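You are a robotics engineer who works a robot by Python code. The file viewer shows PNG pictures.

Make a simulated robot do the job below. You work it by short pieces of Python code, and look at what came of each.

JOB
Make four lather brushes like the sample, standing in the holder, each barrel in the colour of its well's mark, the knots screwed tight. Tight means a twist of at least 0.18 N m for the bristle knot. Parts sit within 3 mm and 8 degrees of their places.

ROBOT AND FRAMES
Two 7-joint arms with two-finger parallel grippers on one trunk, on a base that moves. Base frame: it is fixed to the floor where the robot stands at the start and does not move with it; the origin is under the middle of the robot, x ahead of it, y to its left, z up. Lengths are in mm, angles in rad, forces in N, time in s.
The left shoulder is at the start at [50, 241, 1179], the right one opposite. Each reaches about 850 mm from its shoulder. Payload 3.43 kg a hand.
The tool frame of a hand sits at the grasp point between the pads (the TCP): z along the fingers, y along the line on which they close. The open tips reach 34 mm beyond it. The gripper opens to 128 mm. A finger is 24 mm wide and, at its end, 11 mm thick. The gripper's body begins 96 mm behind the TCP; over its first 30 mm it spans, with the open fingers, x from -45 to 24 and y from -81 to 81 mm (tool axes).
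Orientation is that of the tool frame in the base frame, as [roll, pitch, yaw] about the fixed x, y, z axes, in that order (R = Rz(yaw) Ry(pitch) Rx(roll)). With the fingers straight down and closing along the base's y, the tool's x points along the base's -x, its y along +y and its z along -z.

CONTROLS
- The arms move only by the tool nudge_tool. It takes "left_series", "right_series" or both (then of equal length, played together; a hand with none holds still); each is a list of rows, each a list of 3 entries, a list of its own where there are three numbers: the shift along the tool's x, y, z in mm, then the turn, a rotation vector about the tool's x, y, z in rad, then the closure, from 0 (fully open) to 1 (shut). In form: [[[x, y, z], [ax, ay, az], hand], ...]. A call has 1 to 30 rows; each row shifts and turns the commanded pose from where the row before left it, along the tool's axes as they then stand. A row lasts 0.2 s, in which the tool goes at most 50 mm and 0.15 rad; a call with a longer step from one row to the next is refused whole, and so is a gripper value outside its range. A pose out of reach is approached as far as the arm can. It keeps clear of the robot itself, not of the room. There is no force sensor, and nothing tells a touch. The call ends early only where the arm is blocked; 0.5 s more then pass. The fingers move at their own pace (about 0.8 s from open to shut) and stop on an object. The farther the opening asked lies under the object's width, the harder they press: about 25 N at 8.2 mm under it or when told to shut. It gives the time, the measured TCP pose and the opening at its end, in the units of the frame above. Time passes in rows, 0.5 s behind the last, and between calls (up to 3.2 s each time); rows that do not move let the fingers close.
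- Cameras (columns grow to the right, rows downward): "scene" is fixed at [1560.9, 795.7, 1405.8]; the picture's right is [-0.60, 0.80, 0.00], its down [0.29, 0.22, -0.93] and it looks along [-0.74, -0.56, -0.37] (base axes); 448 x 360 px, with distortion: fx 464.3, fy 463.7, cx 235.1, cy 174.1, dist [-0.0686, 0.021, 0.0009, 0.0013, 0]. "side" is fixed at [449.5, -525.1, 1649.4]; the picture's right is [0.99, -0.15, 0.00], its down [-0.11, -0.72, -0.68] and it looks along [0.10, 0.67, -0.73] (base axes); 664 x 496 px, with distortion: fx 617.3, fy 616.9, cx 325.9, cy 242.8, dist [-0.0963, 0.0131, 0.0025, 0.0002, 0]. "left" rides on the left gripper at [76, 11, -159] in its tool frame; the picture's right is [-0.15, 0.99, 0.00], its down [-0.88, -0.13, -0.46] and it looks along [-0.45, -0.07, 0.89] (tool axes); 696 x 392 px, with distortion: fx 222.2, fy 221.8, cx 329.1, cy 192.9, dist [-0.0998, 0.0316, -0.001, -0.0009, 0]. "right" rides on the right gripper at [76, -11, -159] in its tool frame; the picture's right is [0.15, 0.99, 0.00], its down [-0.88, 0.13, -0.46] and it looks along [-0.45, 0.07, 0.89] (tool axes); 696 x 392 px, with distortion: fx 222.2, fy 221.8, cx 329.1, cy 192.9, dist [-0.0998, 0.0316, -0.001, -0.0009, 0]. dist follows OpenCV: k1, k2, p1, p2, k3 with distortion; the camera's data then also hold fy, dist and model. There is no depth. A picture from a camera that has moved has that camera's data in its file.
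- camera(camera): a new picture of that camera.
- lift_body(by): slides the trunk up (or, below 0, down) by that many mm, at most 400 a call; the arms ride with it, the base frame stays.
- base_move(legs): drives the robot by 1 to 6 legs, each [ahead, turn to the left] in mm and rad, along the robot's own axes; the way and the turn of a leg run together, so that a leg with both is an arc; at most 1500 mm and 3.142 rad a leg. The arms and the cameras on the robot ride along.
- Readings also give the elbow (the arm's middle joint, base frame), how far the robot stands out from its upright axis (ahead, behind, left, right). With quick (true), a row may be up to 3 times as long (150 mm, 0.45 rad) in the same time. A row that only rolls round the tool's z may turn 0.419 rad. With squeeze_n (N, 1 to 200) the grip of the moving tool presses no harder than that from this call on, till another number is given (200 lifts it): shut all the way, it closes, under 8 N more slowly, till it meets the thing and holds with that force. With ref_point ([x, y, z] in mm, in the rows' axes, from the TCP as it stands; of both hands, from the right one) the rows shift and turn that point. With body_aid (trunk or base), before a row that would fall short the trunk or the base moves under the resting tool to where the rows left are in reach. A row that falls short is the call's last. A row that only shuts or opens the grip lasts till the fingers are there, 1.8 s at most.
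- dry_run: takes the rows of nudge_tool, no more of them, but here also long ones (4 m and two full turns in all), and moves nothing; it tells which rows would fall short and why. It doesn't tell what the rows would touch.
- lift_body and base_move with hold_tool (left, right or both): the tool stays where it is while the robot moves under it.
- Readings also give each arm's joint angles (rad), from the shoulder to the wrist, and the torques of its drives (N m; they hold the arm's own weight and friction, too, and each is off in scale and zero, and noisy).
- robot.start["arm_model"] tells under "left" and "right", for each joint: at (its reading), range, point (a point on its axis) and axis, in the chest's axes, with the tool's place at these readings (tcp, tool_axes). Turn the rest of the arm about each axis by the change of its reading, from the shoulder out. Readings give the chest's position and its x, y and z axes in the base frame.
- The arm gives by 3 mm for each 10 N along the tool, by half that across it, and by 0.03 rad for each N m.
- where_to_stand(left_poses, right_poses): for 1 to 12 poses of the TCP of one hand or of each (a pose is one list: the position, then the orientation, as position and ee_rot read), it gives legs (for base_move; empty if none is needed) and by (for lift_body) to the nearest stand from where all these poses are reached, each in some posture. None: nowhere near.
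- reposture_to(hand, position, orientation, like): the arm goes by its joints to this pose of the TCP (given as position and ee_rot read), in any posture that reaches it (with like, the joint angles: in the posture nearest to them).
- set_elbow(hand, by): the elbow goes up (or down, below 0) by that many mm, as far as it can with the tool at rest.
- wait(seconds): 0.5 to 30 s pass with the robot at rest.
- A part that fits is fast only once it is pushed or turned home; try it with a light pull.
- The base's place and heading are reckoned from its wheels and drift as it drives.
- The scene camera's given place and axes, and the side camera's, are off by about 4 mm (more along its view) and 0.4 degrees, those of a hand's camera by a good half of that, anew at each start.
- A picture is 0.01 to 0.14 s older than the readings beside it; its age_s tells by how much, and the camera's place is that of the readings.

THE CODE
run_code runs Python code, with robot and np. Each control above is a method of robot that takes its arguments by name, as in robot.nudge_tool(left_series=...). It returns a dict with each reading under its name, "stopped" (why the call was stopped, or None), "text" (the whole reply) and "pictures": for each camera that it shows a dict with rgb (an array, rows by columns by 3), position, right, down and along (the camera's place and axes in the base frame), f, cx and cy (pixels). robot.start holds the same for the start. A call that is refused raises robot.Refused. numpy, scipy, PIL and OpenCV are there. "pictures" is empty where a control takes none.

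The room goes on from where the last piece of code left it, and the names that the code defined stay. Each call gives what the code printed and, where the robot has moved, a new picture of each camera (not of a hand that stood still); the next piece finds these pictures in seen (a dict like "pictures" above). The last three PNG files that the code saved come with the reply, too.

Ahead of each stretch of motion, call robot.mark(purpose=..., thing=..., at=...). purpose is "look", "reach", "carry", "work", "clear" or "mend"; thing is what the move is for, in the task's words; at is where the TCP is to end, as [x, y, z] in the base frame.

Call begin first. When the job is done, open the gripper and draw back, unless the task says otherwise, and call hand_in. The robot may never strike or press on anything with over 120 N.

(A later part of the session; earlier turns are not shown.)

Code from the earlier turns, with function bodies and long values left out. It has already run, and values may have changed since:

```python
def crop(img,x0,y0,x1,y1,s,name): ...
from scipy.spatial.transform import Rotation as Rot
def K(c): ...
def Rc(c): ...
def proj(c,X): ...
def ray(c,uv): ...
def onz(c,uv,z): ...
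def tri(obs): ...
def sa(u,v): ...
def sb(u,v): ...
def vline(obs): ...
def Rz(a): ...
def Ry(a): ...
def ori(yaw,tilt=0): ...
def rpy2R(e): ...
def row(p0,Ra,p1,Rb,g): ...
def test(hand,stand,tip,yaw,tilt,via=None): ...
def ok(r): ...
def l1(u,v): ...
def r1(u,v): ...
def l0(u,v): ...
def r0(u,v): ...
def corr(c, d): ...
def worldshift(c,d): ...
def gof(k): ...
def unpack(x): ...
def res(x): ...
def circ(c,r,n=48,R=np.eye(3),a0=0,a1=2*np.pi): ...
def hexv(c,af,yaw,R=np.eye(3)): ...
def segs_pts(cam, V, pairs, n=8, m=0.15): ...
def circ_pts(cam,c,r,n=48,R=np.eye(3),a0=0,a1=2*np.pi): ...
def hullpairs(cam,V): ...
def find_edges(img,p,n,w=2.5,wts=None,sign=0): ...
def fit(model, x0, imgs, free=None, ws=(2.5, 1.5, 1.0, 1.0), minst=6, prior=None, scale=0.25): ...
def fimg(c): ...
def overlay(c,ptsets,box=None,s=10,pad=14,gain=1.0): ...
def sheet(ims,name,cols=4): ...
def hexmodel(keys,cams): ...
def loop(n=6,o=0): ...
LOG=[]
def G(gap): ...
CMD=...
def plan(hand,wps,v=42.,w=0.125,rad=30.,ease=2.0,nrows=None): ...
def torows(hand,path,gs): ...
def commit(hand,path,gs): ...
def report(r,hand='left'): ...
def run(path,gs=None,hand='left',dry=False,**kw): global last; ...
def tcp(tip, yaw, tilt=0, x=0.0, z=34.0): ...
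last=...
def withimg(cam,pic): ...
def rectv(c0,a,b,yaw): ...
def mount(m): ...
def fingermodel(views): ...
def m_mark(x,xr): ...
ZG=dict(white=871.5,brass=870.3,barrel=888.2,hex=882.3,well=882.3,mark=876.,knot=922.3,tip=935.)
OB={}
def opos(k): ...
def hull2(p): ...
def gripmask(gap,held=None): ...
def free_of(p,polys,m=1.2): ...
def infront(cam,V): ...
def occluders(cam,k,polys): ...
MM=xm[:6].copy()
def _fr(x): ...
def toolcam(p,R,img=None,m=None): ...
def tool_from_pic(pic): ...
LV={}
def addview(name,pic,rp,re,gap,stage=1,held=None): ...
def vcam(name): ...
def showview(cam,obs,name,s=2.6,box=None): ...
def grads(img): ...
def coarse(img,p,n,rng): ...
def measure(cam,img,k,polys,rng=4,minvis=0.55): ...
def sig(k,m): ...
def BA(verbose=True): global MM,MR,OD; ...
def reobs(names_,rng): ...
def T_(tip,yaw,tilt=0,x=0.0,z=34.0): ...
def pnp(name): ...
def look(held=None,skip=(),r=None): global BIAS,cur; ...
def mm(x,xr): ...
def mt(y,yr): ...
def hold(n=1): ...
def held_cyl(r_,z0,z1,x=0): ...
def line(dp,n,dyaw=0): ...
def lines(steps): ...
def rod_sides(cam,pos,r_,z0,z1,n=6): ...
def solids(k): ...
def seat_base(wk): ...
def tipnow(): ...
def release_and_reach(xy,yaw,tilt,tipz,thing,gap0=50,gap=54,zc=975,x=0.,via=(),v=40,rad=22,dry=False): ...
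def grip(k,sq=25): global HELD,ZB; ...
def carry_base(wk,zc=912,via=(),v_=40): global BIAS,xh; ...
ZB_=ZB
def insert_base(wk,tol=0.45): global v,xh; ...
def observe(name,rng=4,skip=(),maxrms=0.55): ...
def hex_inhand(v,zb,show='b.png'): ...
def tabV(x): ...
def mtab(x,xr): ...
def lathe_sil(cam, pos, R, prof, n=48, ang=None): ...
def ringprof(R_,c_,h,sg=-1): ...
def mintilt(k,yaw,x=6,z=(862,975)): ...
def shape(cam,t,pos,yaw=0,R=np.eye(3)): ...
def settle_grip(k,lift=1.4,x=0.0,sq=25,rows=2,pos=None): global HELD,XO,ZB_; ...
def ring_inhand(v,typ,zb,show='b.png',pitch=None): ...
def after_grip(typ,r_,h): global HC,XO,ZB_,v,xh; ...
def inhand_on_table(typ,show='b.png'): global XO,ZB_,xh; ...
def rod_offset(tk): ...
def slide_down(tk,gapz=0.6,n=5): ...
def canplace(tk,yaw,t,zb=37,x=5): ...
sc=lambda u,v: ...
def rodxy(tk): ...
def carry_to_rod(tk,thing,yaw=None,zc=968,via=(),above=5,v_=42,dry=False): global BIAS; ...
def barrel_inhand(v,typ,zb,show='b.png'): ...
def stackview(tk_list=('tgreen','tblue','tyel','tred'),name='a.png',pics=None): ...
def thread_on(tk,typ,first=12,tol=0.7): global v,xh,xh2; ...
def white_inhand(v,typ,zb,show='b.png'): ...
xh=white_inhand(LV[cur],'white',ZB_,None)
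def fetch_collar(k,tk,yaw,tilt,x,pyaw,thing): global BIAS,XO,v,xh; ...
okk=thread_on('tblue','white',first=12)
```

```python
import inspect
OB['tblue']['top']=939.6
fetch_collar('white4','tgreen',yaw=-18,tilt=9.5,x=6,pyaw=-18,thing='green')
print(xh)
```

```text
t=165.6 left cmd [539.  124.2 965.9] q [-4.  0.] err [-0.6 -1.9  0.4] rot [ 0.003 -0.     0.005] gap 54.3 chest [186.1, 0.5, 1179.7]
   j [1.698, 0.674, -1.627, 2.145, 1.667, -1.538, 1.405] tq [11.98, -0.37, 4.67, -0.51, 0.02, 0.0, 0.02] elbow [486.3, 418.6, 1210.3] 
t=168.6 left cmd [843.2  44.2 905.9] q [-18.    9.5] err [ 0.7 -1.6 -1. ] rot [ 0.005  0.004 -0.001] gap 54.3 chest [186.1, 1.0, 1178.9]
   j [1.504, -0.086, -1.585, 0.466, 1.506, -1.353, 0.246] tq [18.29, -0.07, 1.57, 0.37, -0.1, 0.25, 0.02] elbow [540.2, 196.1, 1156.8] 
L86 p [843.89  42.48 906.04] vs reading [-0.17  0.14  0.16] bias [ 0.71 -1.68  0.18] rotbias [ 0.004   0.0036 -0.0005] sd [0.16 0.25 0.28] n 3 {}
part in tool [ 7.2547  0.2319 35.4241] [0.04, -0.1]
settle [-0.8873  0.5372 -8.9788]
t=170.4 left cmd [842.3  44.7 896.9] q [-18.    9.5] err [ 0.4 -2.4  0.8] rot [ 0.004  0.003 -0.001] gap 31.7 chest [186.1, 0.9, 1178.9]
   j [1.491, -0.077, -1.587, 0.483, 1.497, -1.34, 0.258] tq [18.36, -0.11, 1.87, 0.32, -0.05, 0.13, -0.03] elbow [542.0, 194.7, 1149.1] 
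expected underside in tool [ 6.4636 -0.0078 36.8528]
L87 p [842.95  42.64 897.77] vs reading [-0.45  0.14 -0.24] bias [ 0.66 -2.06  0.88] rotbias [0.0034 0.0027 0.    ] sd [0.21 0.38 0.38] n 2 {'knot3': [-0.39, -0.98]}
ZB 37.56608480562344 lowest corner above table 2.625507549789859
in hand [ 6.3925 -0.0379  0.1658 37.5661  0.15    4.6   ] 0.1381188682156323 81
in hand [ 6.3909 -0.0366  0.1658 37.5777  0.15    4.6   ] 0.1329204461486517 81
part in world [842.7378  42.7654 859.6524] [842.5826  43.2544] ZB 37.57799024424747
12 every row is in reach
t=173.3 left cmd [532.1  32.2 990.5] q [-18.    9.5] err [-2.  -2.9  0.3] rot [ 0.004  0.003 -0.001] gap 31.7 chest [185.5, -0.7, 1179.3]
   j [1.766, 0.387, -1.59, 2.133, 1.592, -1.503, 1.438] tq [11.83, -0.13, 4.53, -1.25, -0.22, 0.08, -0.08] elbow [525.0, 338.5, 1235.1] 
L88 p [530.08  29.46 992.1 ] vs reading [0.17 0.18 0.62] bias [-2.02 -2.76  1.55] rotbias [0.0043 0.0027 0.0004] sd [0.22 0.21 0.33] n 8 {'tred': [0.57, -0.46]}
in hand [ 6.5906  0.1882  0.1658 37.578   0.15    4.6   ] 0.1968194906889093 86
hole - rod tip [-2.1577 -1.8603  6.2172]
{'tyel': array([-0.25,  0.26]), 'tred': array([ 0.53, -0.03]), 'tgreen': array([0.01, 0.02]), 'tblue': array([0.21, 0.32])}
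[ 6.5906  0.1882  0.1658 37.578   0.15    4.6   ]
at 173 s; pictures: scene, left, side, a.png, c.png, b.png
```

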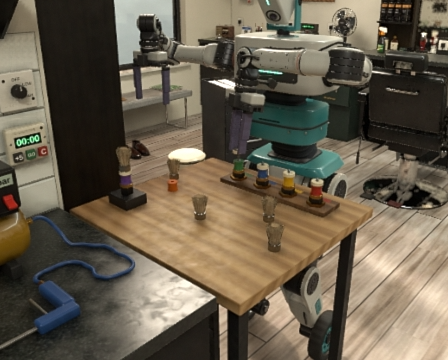

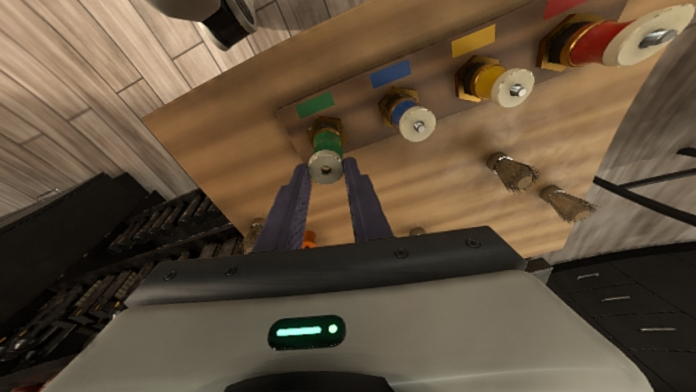

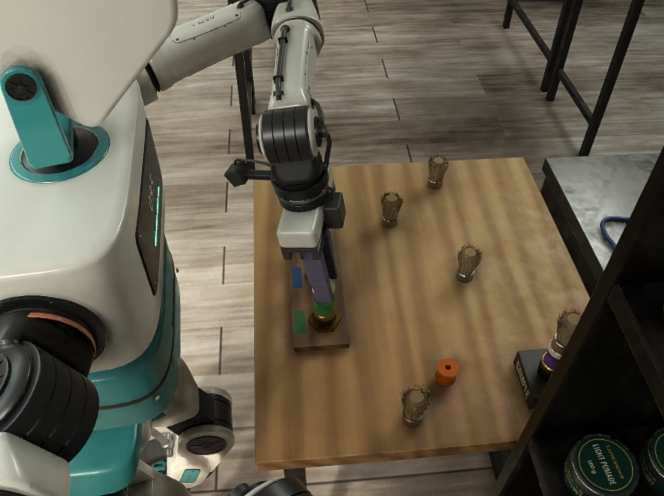

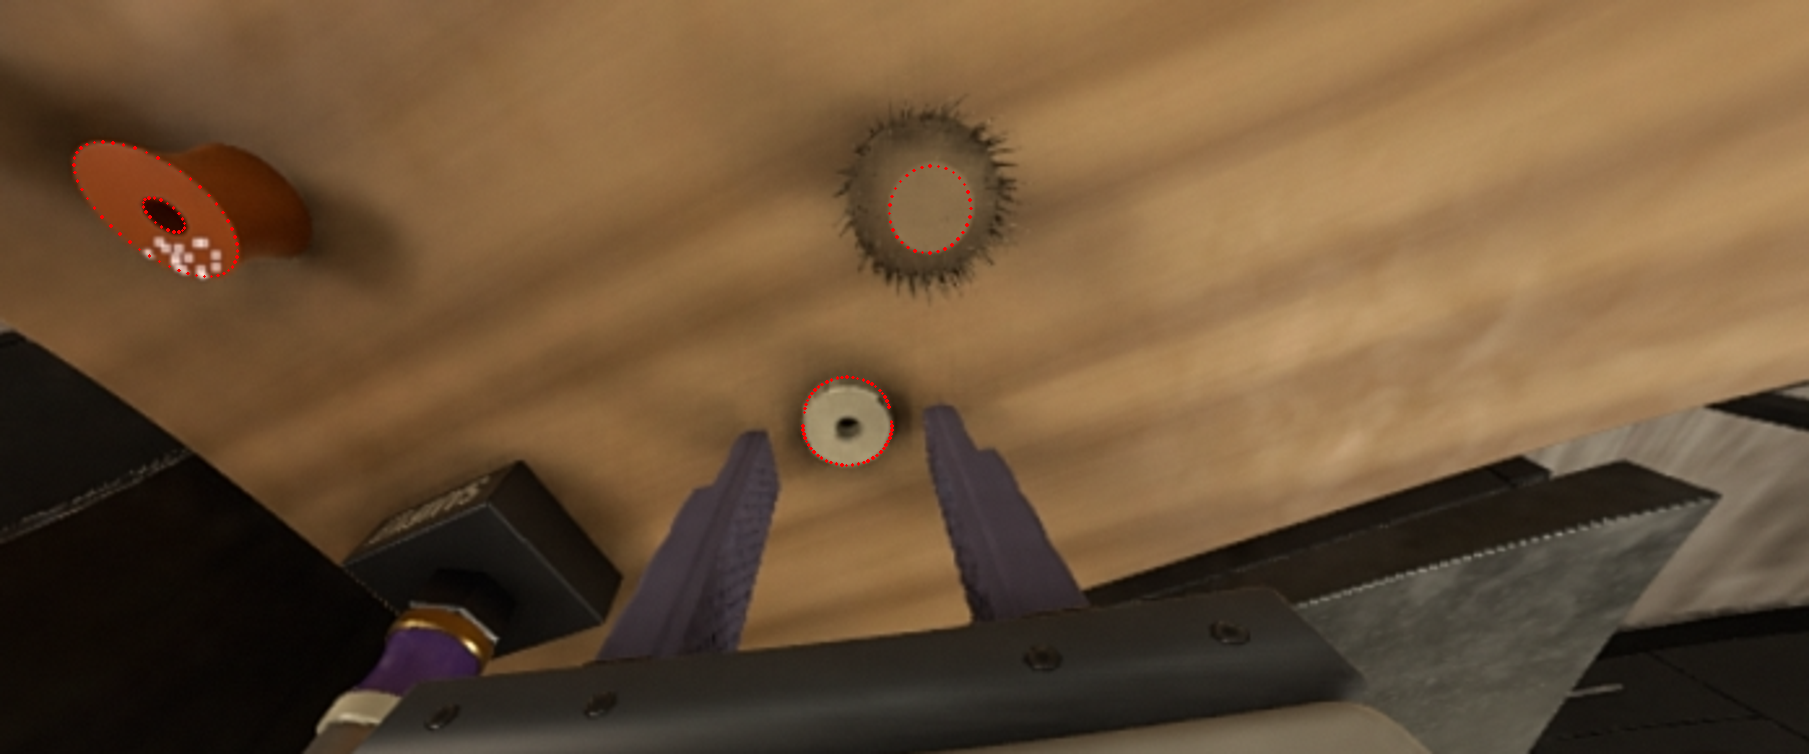

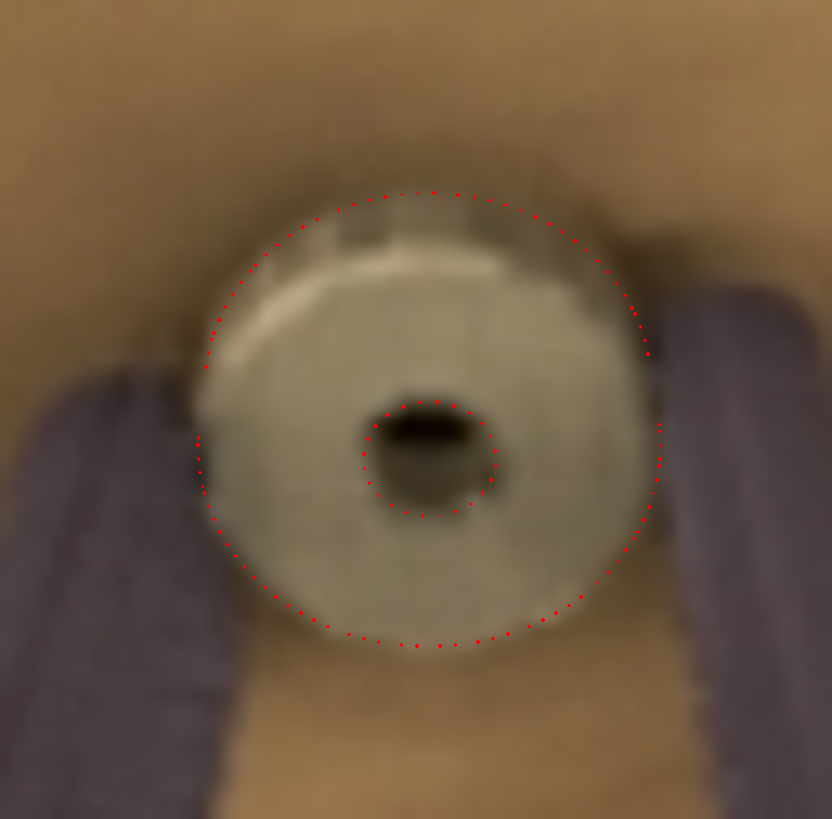

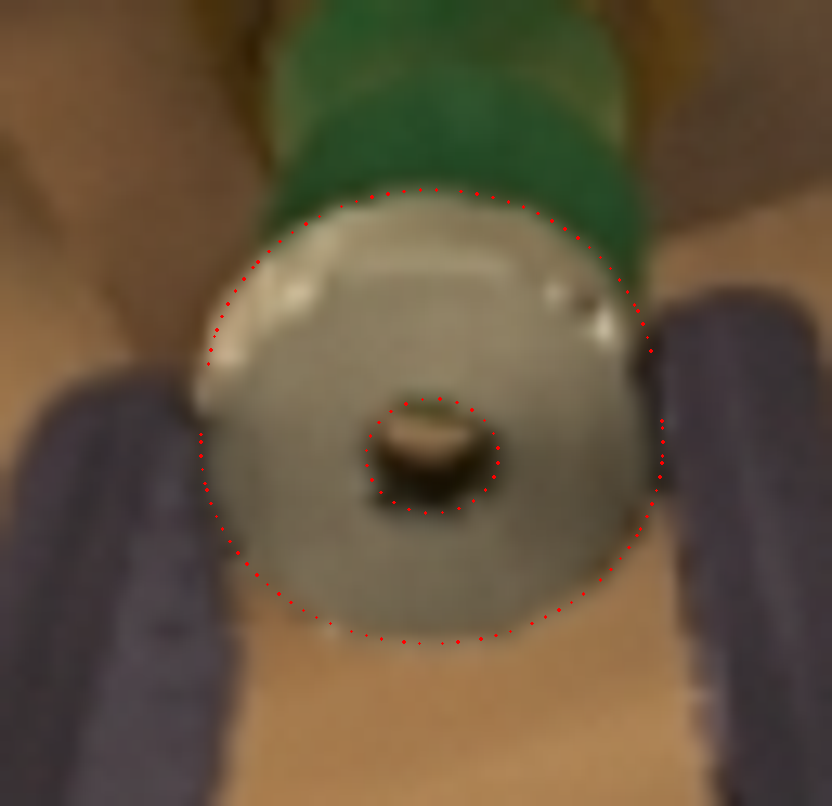

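```python
xh[1]=-0.1
ok=thread_on('tgreen','white',first=12);print(ok)
```

```text
hole - rod tip [-2.2466 -2.1345  6.2162]
t=173.8 left cmd [533.7  33.7 986.3] q [-18.    9.5] err [-1.4 -2.9  1.4] rot [ 0.002  0.003 -0.001] gap 31.7 chest [185.6, -0.8, 1179.3]
   j [1.756, 0.394, -1.599, 2.133, 1.578, -1.496, 1.429] tq [11.76, 0.69, 4.32, -0.89, -0.23, 0.06, -0.07] elbow [526.6, 341.1, 1233.4] 
L89 p [533.    31.21 987.64] vs reading [-0.12  0.08  0.18] bias [-0.68 -2.51  1.31] rotbias [0.0023 0.0026 0.0005] sd [0.2  0.2  0.31] n 8 {}
hole - rod tip [ 0.6767 -0.4621  1.7606]
t=174.7 left cmd [533.4  33.9 975.6] q [-18.    9.5] err [ 1.7 -1.6  0.6] rot [ 0.004  0.003 -0.001] gap 31.7 chest [185.4, -0.8, 1179.3]
   j [1.738, 0.394, -1.618, 2.135, 1.55, -1.484, 1.431] tq [11.9, 0.72, 4.77, -0.75, -0.31, 0.04, -0.01] elbow [526.0, 342.3, 1224.5] 
L90 p [534.25  31.79 976.72] vs reading [-0.29 -0.62  0.29] bias [ 0.84 -2.12  1.15] rotbias [0.0047 0.0025 0.0003] sd [0.21 0.19 0.42] n 6 {}
in hand [ 6.5498  0.2111  0.1658 37.578   0.15    4.6   ] 0.16349201004502112 88
hole - rod tip [ 1.9326  0.2059 -9.1584]
hole - rod tip [ 1.9326  0.2059 -9.1584]
t=175.5 left cmd [532.1  33.8 966.7] q [-18.    9.5] err [ 0.2 -2.8 -1.1] rot [ 0.004  0.003 -0.001] gap 31.7 chest [185.5, -0.7, 1179.3]
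   j [1.721, 0.393, -1.634, 2.138, 1.524, -1.473, 1.44] tq [12.34, -0.45, 4.7, -0.57, -0.13, -0.03, 0.04] elbow [527.2, 340.9, 1219.7] 
L91 p [533.2   31.3  967.64] vs reading [-0.38 -0.28  0.25] bias [ 1.15 -2.46  0.94] rotbias [ 0.0042  0.0021 -0.0001] sd [0.21 0.19 0.4 ] n 6 {}
in hand [ 6.545   0.2287  0.1658 37.578   0.15    4.6   ] 0.19090595325671308 79
hole - rod tip [  0.8987  -0.2984 -18.2429]
underside z 929.488981130104 expected 929.4
True
at 175 s; pictures: scene, left, side, b.png, c.png
```

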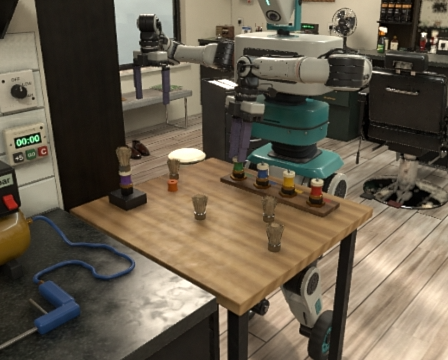

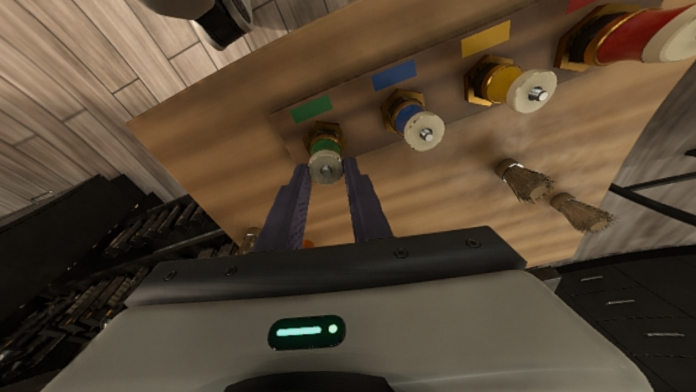

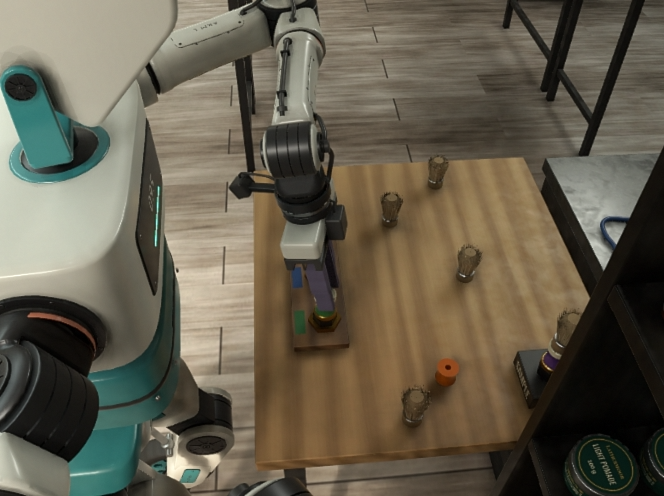

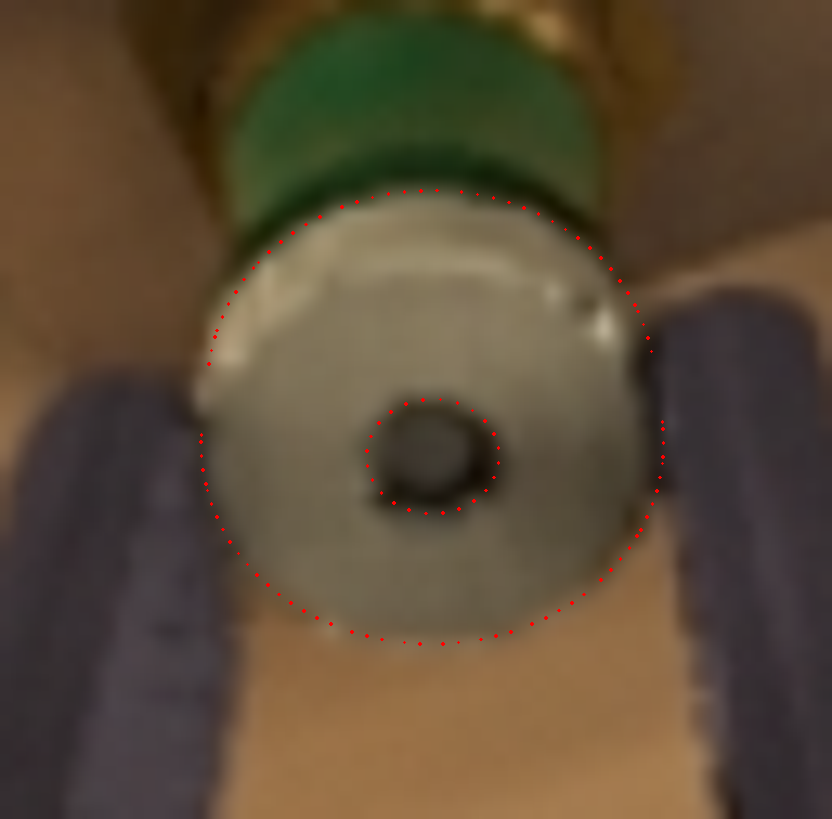

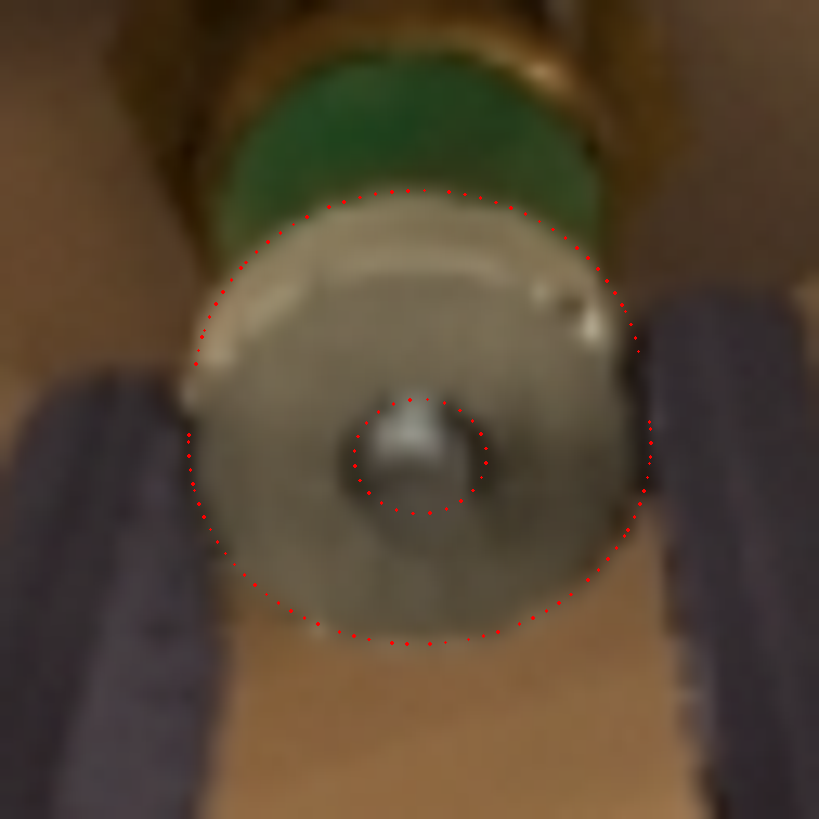

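```python
OB['tgreen']['top']=939.6
BA(verbose=1);ZT=ZG['barrel']-26.05
print({k:np.round(OB[k]['xy'],2) for k in OB if k[:4]=='knot' or k[0]=='t'},ZG)
```

```text
cost/n 0.2676361321537808 mount [-0.1133  2.1471 -1.5312 -0.0008  0.0022 -0.0034] sd [0.1748 0.1168 0.4042 0.0003 0.0005 0.0004] od [-0.2034  0.379  -0.0004]
{'barrel': (885.89, 0.42), 'brass': (868.86, 0.44), 'hex': (880.46, 0.57), 'knot': (920.95, 0.44), 'mark': (874.14, 0.43), 'tip': (947.86, 0.42), 'well': (881.81, 0.46), 'white': (870.1, 0.43)}
L91 [-0.4088 -0.2004  0.2672 -0.0001 -0.0001  0.0007] 6 {}
{'knot1': array([793.09, 327.01]), 'knot2': array([682.64, 239.29]), 'knot3': array([778.45,  94.31]), 'knot4': array([ 628.12, -143.44]), 'tblue': array([538.67, 121.9 ]), 'tgreen': array([531.8 ,  31.84]), 'tyel': array([544.62, 211.79]), 'tred': array([551.92, 301.45])} {'white': 870.0983256522222, 'brass': 868.8559716768968, 'barrel': 885.8883060721828, 'hex': 880.4573116544384, 'well': 881.8072270985921, 'mark': 874.1408875443642, 'knot': 920.9461264496433, 'tip': 947.8582153024038}
at 175 s; pictures: none, as the robot has not moved
```

```python
cand=[]
for n_,v in LV.items():
    c=vcam(n_)
    for k in ['knot1','knot2','knot3','knot4']:
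        P=np.r_[OB[k]['xy'],ZT+8];d=P-c['position'];dist=np.linalg.norm(d)
        ang=np.degrees(np.arccos(-d[2]/dist))
        uv=proj(c,[P,P+[0,0,55]])
        if (d@c['along'])/dist<0.45: continue
        if np.all((uv[:,0]>15)&(uv[:,0]<680)&(uv[:,1]>15)&(uv[:,1]<230)) and ang>25:
            sz=np.ptp(proj(c,circ(P,14,24)),axis=0).min()
            cand.append((sz*np.sin(np.radians(ang)),n_,k,ang,dist,uv))
cand.sort(key=lambda a:-a[0])
ims=[];used=set()
for s_,n_,k,ang,dist,uv in cand:
    key=(k,int(uv[0,0]//25),int(uv[0,1]//25))
    if key in used: continue
    used.add(key);c=vcam(n_);m=uv.mean(0)
    print(n_,k,round(ang),round(dist),np.round(uv[0]))
    ims.append(overlay(c,[(np.array([[0,0.]]),'red')],box=(int(m[0]-55),int(m[1]-50),int(m[0]+55),int(m[1]+50)),s=5.5,gain=1.3))
    if len(ims)==6:break
sheet(ims,'a.png',3)
```

```text
L20 knot3 40 218 [122.  68.]
L19 knot3 38 227 [128.  62.]
L14 knot1 50 278 [551. 119.]
L44 knot4 47 287 [102. 123.]
L2 knot2 41 309 [535.  73.]
L63 knot3 43 258 [165. 181.]
at 175 s; pictures: a.png
```

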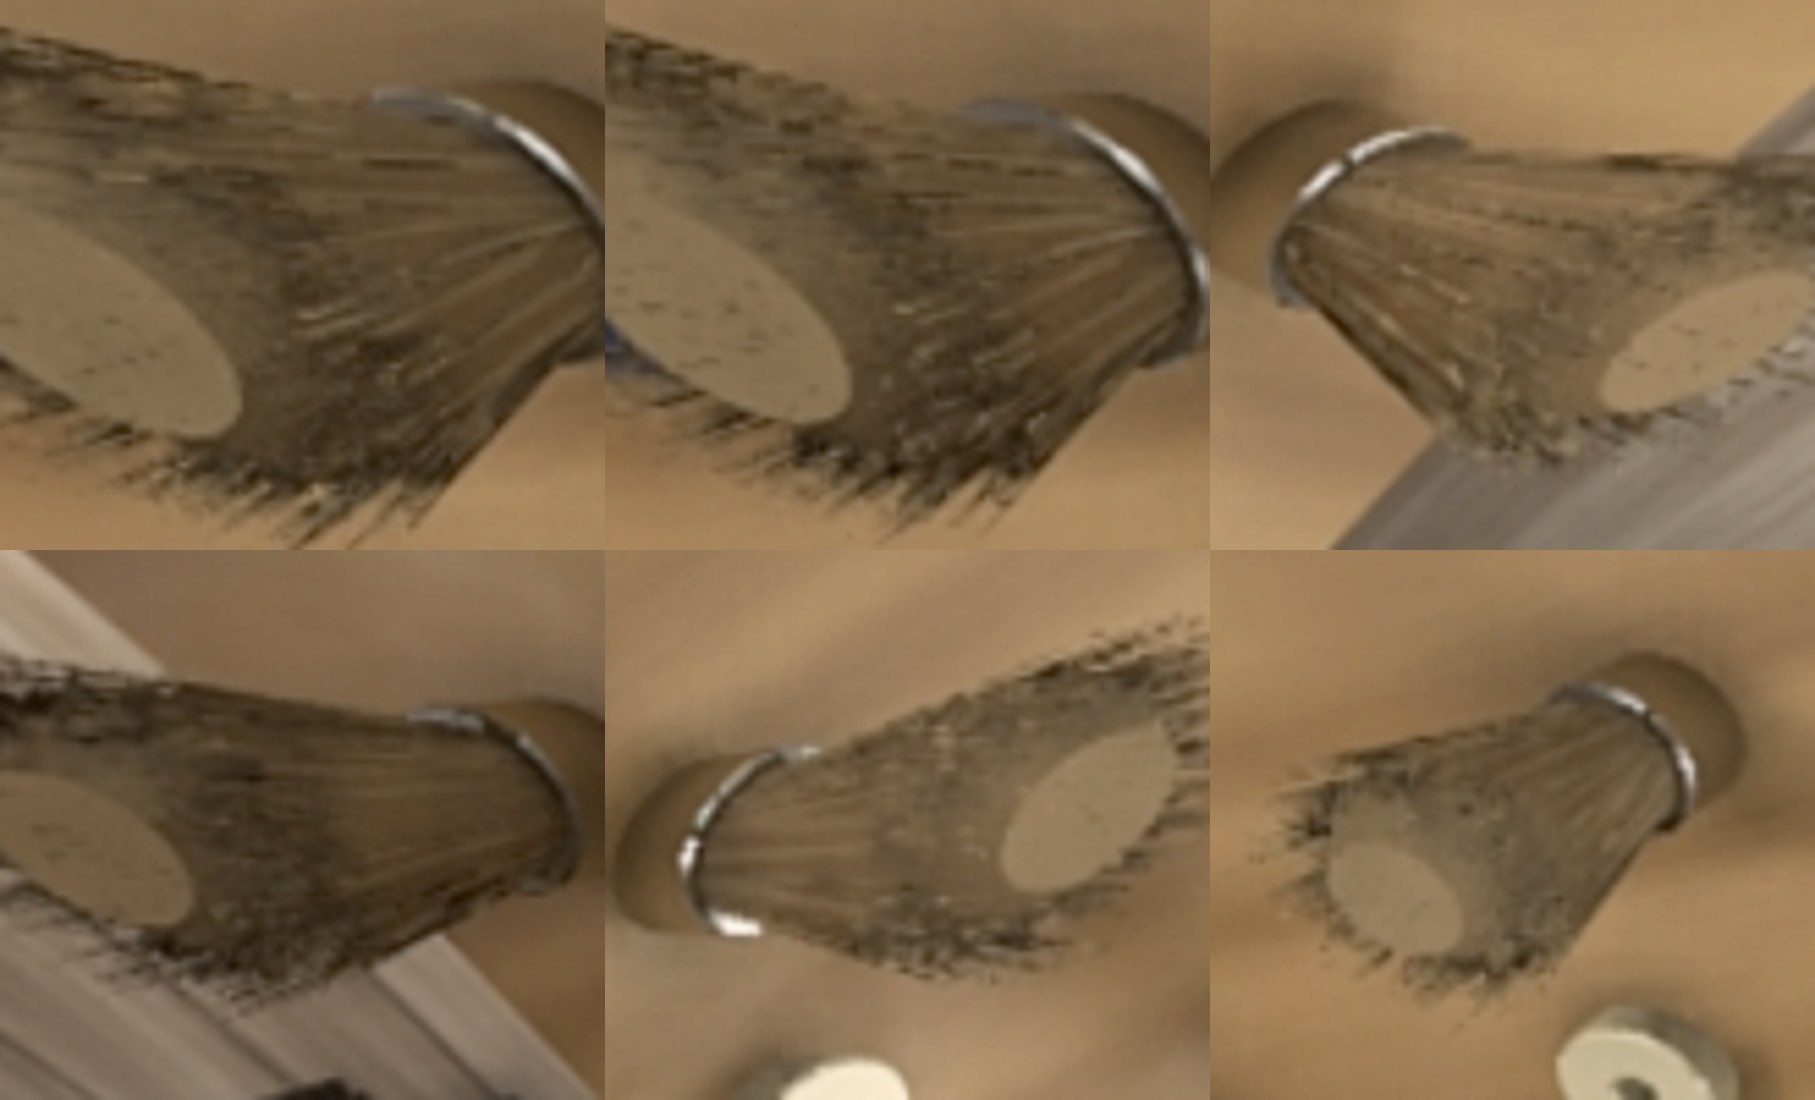

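```python
def knotov(n_,k,prof,s=5.2,W=88,H=66,off=(0,0)):
    c=vcam(n_);xy=OB[k]['xy']+off
    m=proj(c,[[*xy,ZT],[*xy,ZT+60]]).mean(0)
    return overlay(c,[(proj(c,circ([*xy,ZT+z],r_,40)),col) for r_,z,col in prof],box=(int(m[0]-W),int(m[1]-H),int(m[0]+W),int(m[1]+H)),s=s,gain=1.3)
prof=[(14,0,'red'),(14,14,'lime'),(8.6,61,'cyan'),(20,45,'yellow')]
sheet([knotov(a,b,prof) for a,b in [('L20','knot3'),('L14','knot1'),('L2','knot2'),('L44','knot4')]],'a.png',2)
```

```text
at 175 s; pictures: a.png
```

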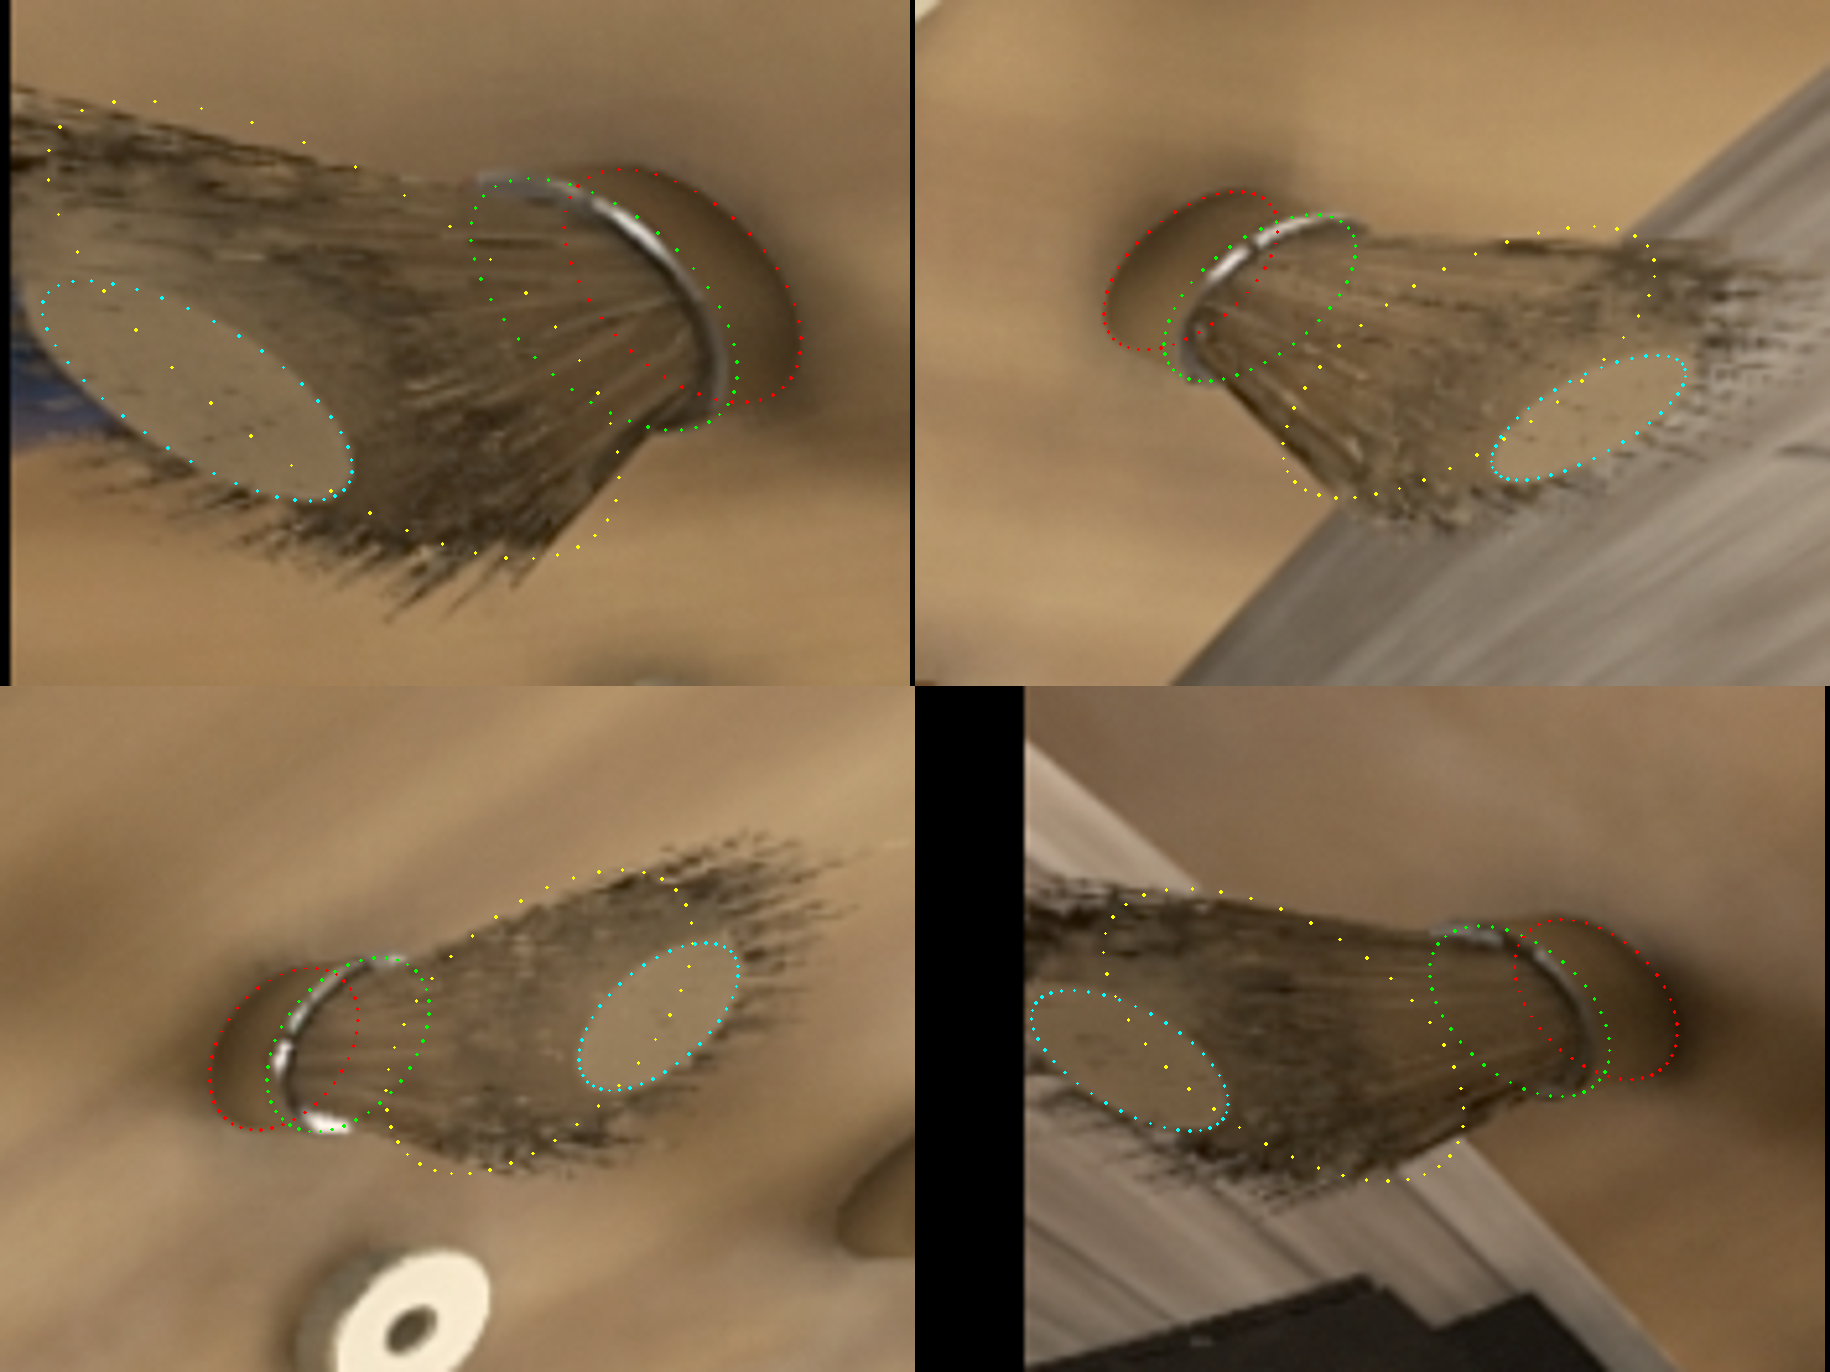

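```python
tq=[];tt=[]
for i in range(12):
    r_=robot.camera(camera='left')
    if i==0: print(list(r_.keys()));print(r_['text'][:1500])
    if 'left_joint torques' in r_: tq.append(r_['left_joint torques']);tt.append(r_.get('time_s'))
print(np.array(tq),tt)
A=np.array([l['tq'][6] for l in LOG if l['hand']=='left']);print('j7 torque history',A.mean(),A.std(),len(A))
print(last['text'])
```

```text
['stopped', 'text', 'taken', 'pictures']
taken
[] []
j7 torque history -0.006727272727272728 0.03549927248701638 110
time_s: 175.5
left_position: [532.3, 31.0, 965.6]
left_ee_rot: [3.139, 0.162, 2.826]
left_finger_gap: 31.7
left_joint angles: [1.721, 0.393, -1.634, 2.138, 1.524, -1.473, 1.44]
left_joint torques: [12.34, -0.45, 4.7, -0.57, -0.13, -0.03, 0.04]
left_elbow: [527.2, 340.9, 1219.7]
right_position: [440.8, -421.0, 1062.6]
right_ee_rot: [3.141, 0.001, 3.141]
right_finger_gap: 128.0
right_joint angles: [1.995, 1.745, -1.48, 2.251, -1.292, 2.007, -2.576]
right_joint torques: [3.16, -4.38, 4.3, -0.72, -0.05, 0.05, -0.05]
right_elbow: [202.7, -546.8, 1165.5]
left joints allow a turn about the tool's z of: [4.363, -1.571]
trunk travel left (down, up): [-350.0, 51.0]
robot x, y, heading: [185.4, 0.6, -0.004]
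stands out: [398.0, 280.0, 396.0, 611.0]
chest position: [185.5, -0.7, 1179.3]
chest axes: [[1.0, -0.0018, 0.0001], [0.0018, 1.0, -0.0001], [-0.0001, 0.0001, 1.0]]
at 175 s; pictures: none, as the robot has not moved
```

```python
def knot_model(c,x,polys):
    # x: base centre (x,y,z) in tool, lean about y, lean about x
    R=Ry(x[3])@Rot.from_rotvec([x[4],0,0]).as_matrix();b=np.array(x[:3]);up=-R[:,2];out=[]
    p,n=circ_pts(c,b+up*KH,KR,40,R);out.append(('i',p,n,dict(mask=free_of(p,polys,1.0),w=1.0)))
    p,n=circ_pts(c,b,14.,22,R,-1.05,1.05);out.append(('i',p,n,dict(w=0.6)))
    return out
KH=ZG['knot']-ZT;KR=8.6;print(KH)
BIAS=LV[cur]['p']-CMD['left']['p']
release_and_reach(OB['knot4']['xy'],60,0,ZT+14,'bristle knot for the green brush',gap0=54,gap=64,zc=964,dry=True,rad=[14,24])
```

```text
61.107820377460484
16 every row is in reach
at 175 s; pictures: scene, side
```

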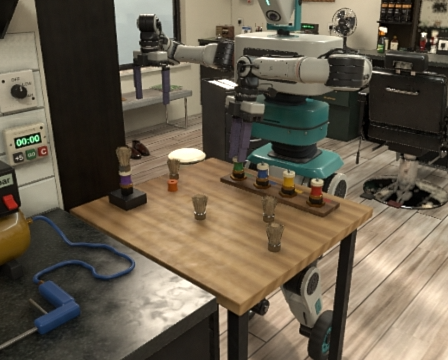

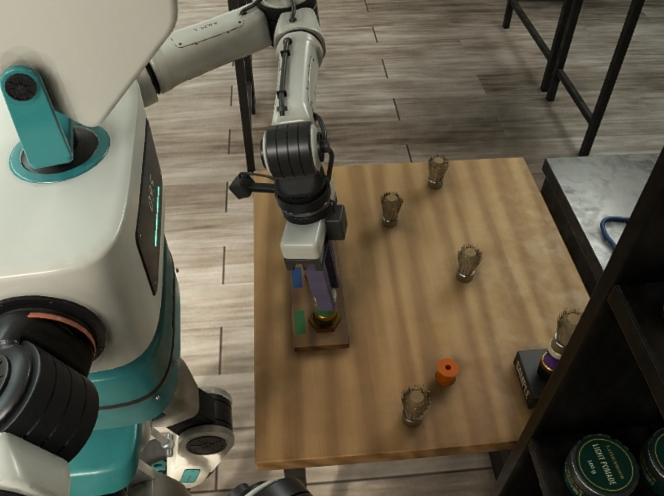

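```python
release_and_reach(OB['knot4']['xy'],60,0,ZT+14,'bristle knot for the green brush',gap0=54,gap=64,zc=966,rad=[14,24])
v=look();k='knot4';d=v['R'].T@(opos(k)-v['p']);print('part top in tool',d,v['res'].get(k),list(v['obs']))
showview(vcam(cur),v['obs'],'a.png')
c=mount(MM);c['rgb']=v['rgb'];b=v['R'].T@(np.r_[OB[k]['xy'],ZT]-v['p'])
x0=[*b,0,0];polys=gripmask(v['gap'])
x,inf=fit(lambda x,xr:knot_model(c,x,polys),x0,{'i':fimg(c)},free=[0,1],ws=(2,1.2,1),minst=3);print(x,inf['rms'],inf['n'],v['p']+v['R']@x[:3])
overlay(c,[(p,'red') for k_,p,n,o in inf['M']],s=10,pad=28,gain=1.2).save('b.png')
```

```text
t=176.2 left cmd [532.1  33.8 966.7] q [-18.    9.5] err [ 0.1 -2.8 -1.1] rot [ 0.004  0.003 -0.001] gap 53.7 chest [185.6, -0.8, 1179.3]
   j [1.721, 0.393, -1.634, 2.14, 1.524, -1.473, 1.44] tq [12.2, 0.35, 4.59, -0.65, -0.16, 0.01, -0.05] elbow [527.2, 340.9, 1219.7] 
t=179.9 left cmd [ 627.  -141.1  906.9] q [60.  0.] err [ 1.3 -4.7  0.2] rot [0.002 0.003 0.003] gap 63.7 chest [185.3, 1.6, 1179.0]
   j [1.573, -0.284, -1.716, 1.012, 1.653, -1.45, 2.342] tq [14.46, 0.64, 4.1, -0.35, -0.09, 0.06, 0.07] elbow [527.5, 138.7, 1176.4] 
L92 p [ 628.82 -146.03  907.04] vs reading [0.28 0.06 0.19] bias [ 1.82 -4.96  0.15] rotbias [0.002  0.0028 0.0028] sd [0.37 0.51 0.47] n 2 {'knot4': [-0.55, -1.26]}
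part top in tool [ -1.902    1.9423 -13.9025] [-0.55, -1.26] ['knot4', 'mgreen']
[-2.3854  1.8765 47.205   0.      0.    ] 0.1655285618219605 56 [ 628.2446 -142.9317  859.839 ]
at 180 s; pictures: scene, left, side, a.png, b.png
```

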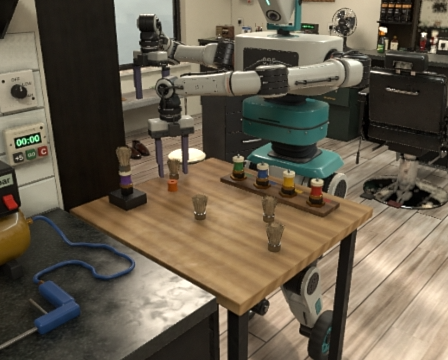

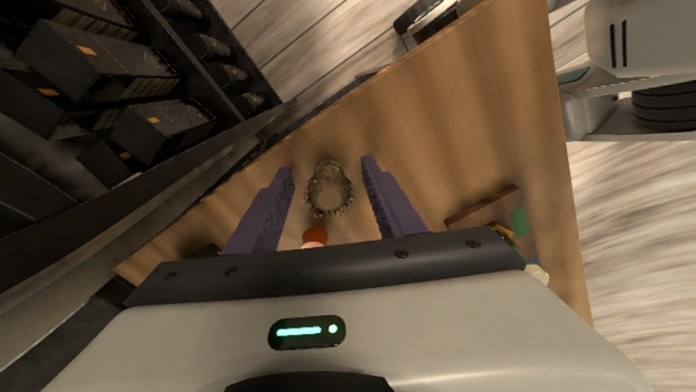

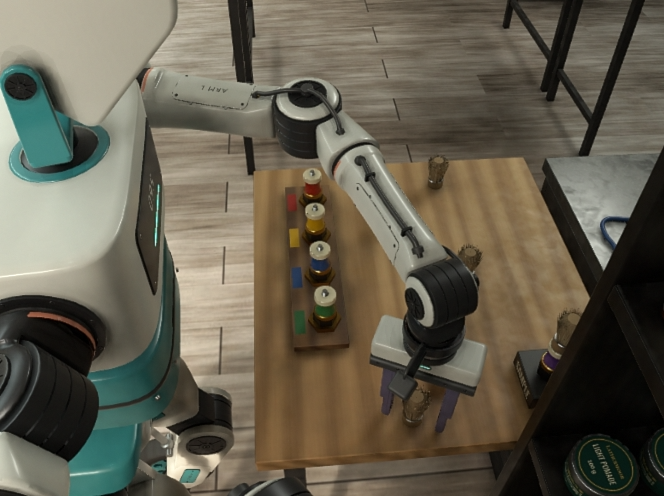

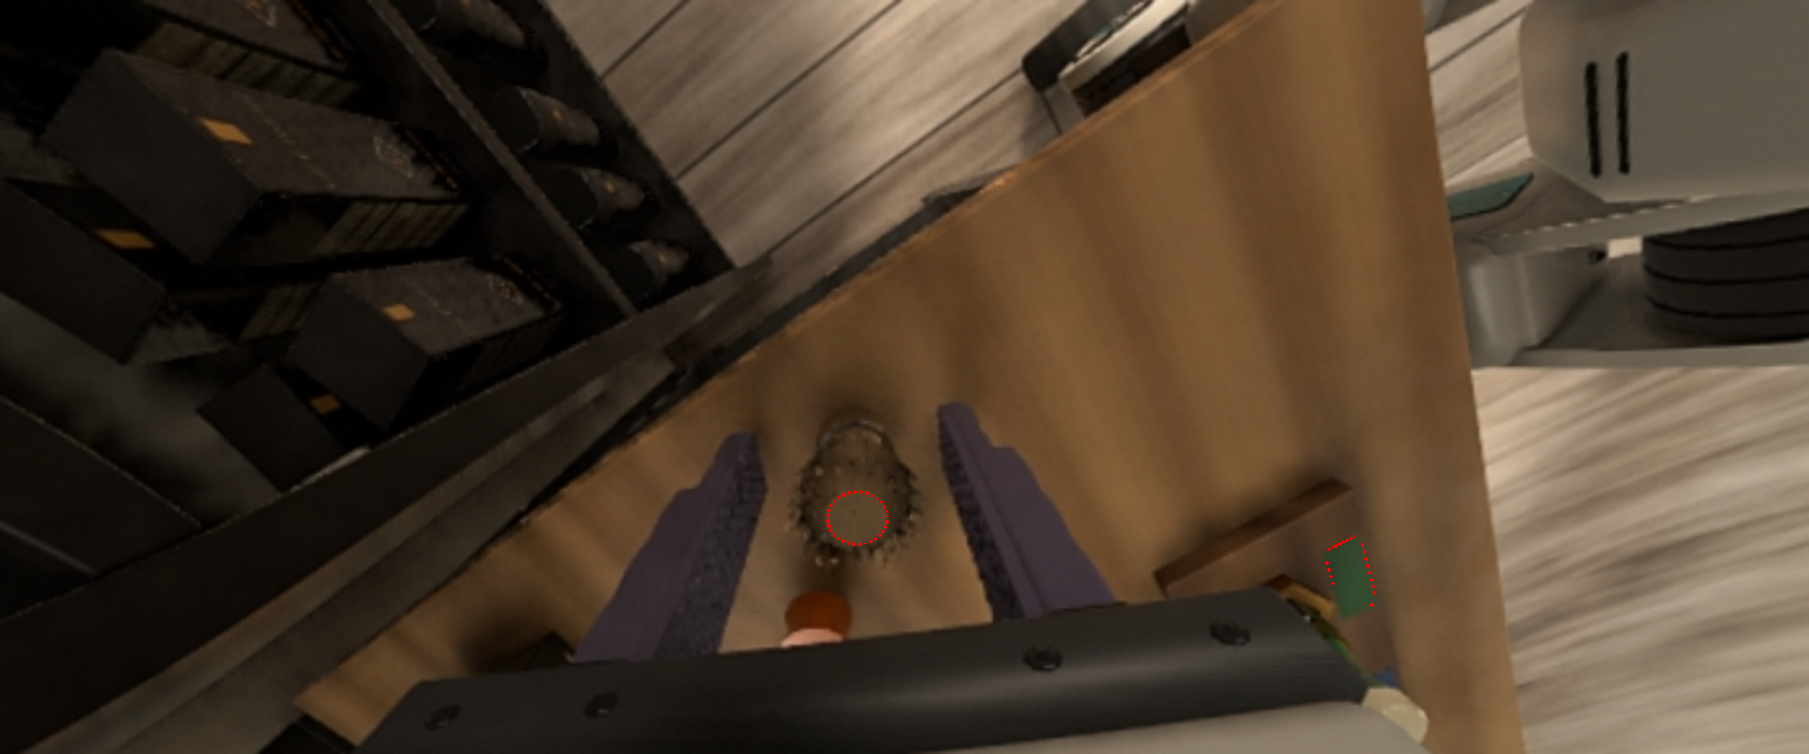

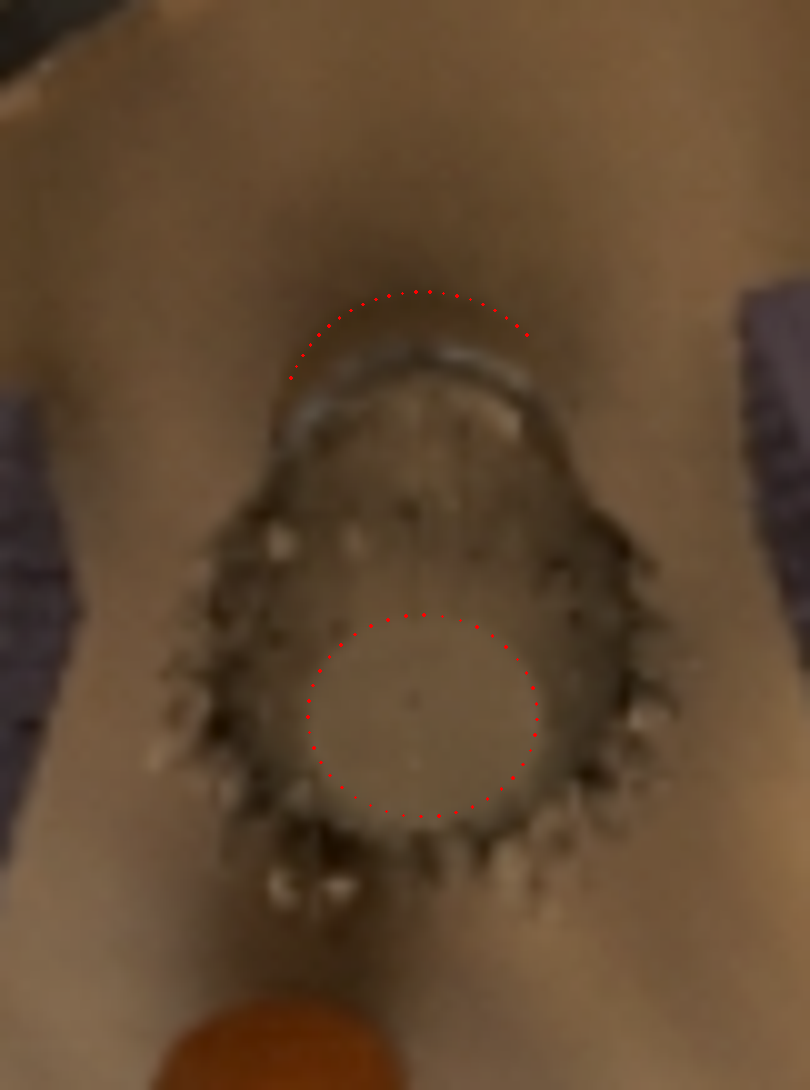

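```python
settle_grip('knot4',lift=4.0,x=0.0,sq=20,pos=np.array([628.2,-143.1]))
HC=np.vstack([circ(np.array([0,0,ZB_-z]),r_,12) for r_,z in((16,0),(23,48),(21,62))])
v=look(held=HC)
ZB_=ZT-v['p'][2];ZB_=-ZB_ ;print('ZB',ZB_)
def knotshow(v,x,name,s=10,lo=2,hi=99):
    c=mount(MM);a=np.asarray(v['rgb']).astype(float);box=(288,146,368,236);sub=a[box[1]:box[3],box[0]:box[2]]
    l,h=np.percentile(sub,lo),np.percentile(sub,hi);c['rgb']=np.clip((a-l)/(h-l)*255,0,255)
    M=knot_model(c,x,gripmask(v['gap']))
    R=Ry(x[3]);rim=circ_pts(c,np.array(x[:3])-R[:,2]*16,13.6,22,R,-1.4,1.4)[0]
    sheet([overlay(c,[(np.zeros((1,2)),'red')],box=box,s=s),overlay(c,[(p,'red') for k_,p,n,o in M]+[(rim,'lime')],box=box,s=s)],name,2)
knotshow(v,[0,0,ZB_,0,0],'b.png')
```

```text
settle [-0.5223  2.8607 -9.1984]
t=181.8 left cmd [ 626.5 -138.2  897.7] q [60.  0.] err [ 1.1 -3.1 -0.3] rot [0.001 0.004 0.   ] gap 37.1 chest [185.2, 1.7, 1179.0]
   j [1.559, -0.267, -1.724, 1.037, 1.641, -1.438, 2.351] tq [14.46, -0.32, 4.31, -0.38, 0.01, 0.03, -0.03] elbow [529.1, 141.2, 1173.5] 
expected underside in tool [ 0.0014 -0.0136 38.    ]
L93 p [ 627.77 -141.54  898.62] vs reading [0.05 0.22 0.26] bias [ 1.29 -3.34  0.94] rotbias [0.0009 0.003  0.0018] sd [0.39 0.55 0.48] n 1 {}
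ZB 38.78453026341026
at 182 s; pictures: scene, left, side, b.png
```

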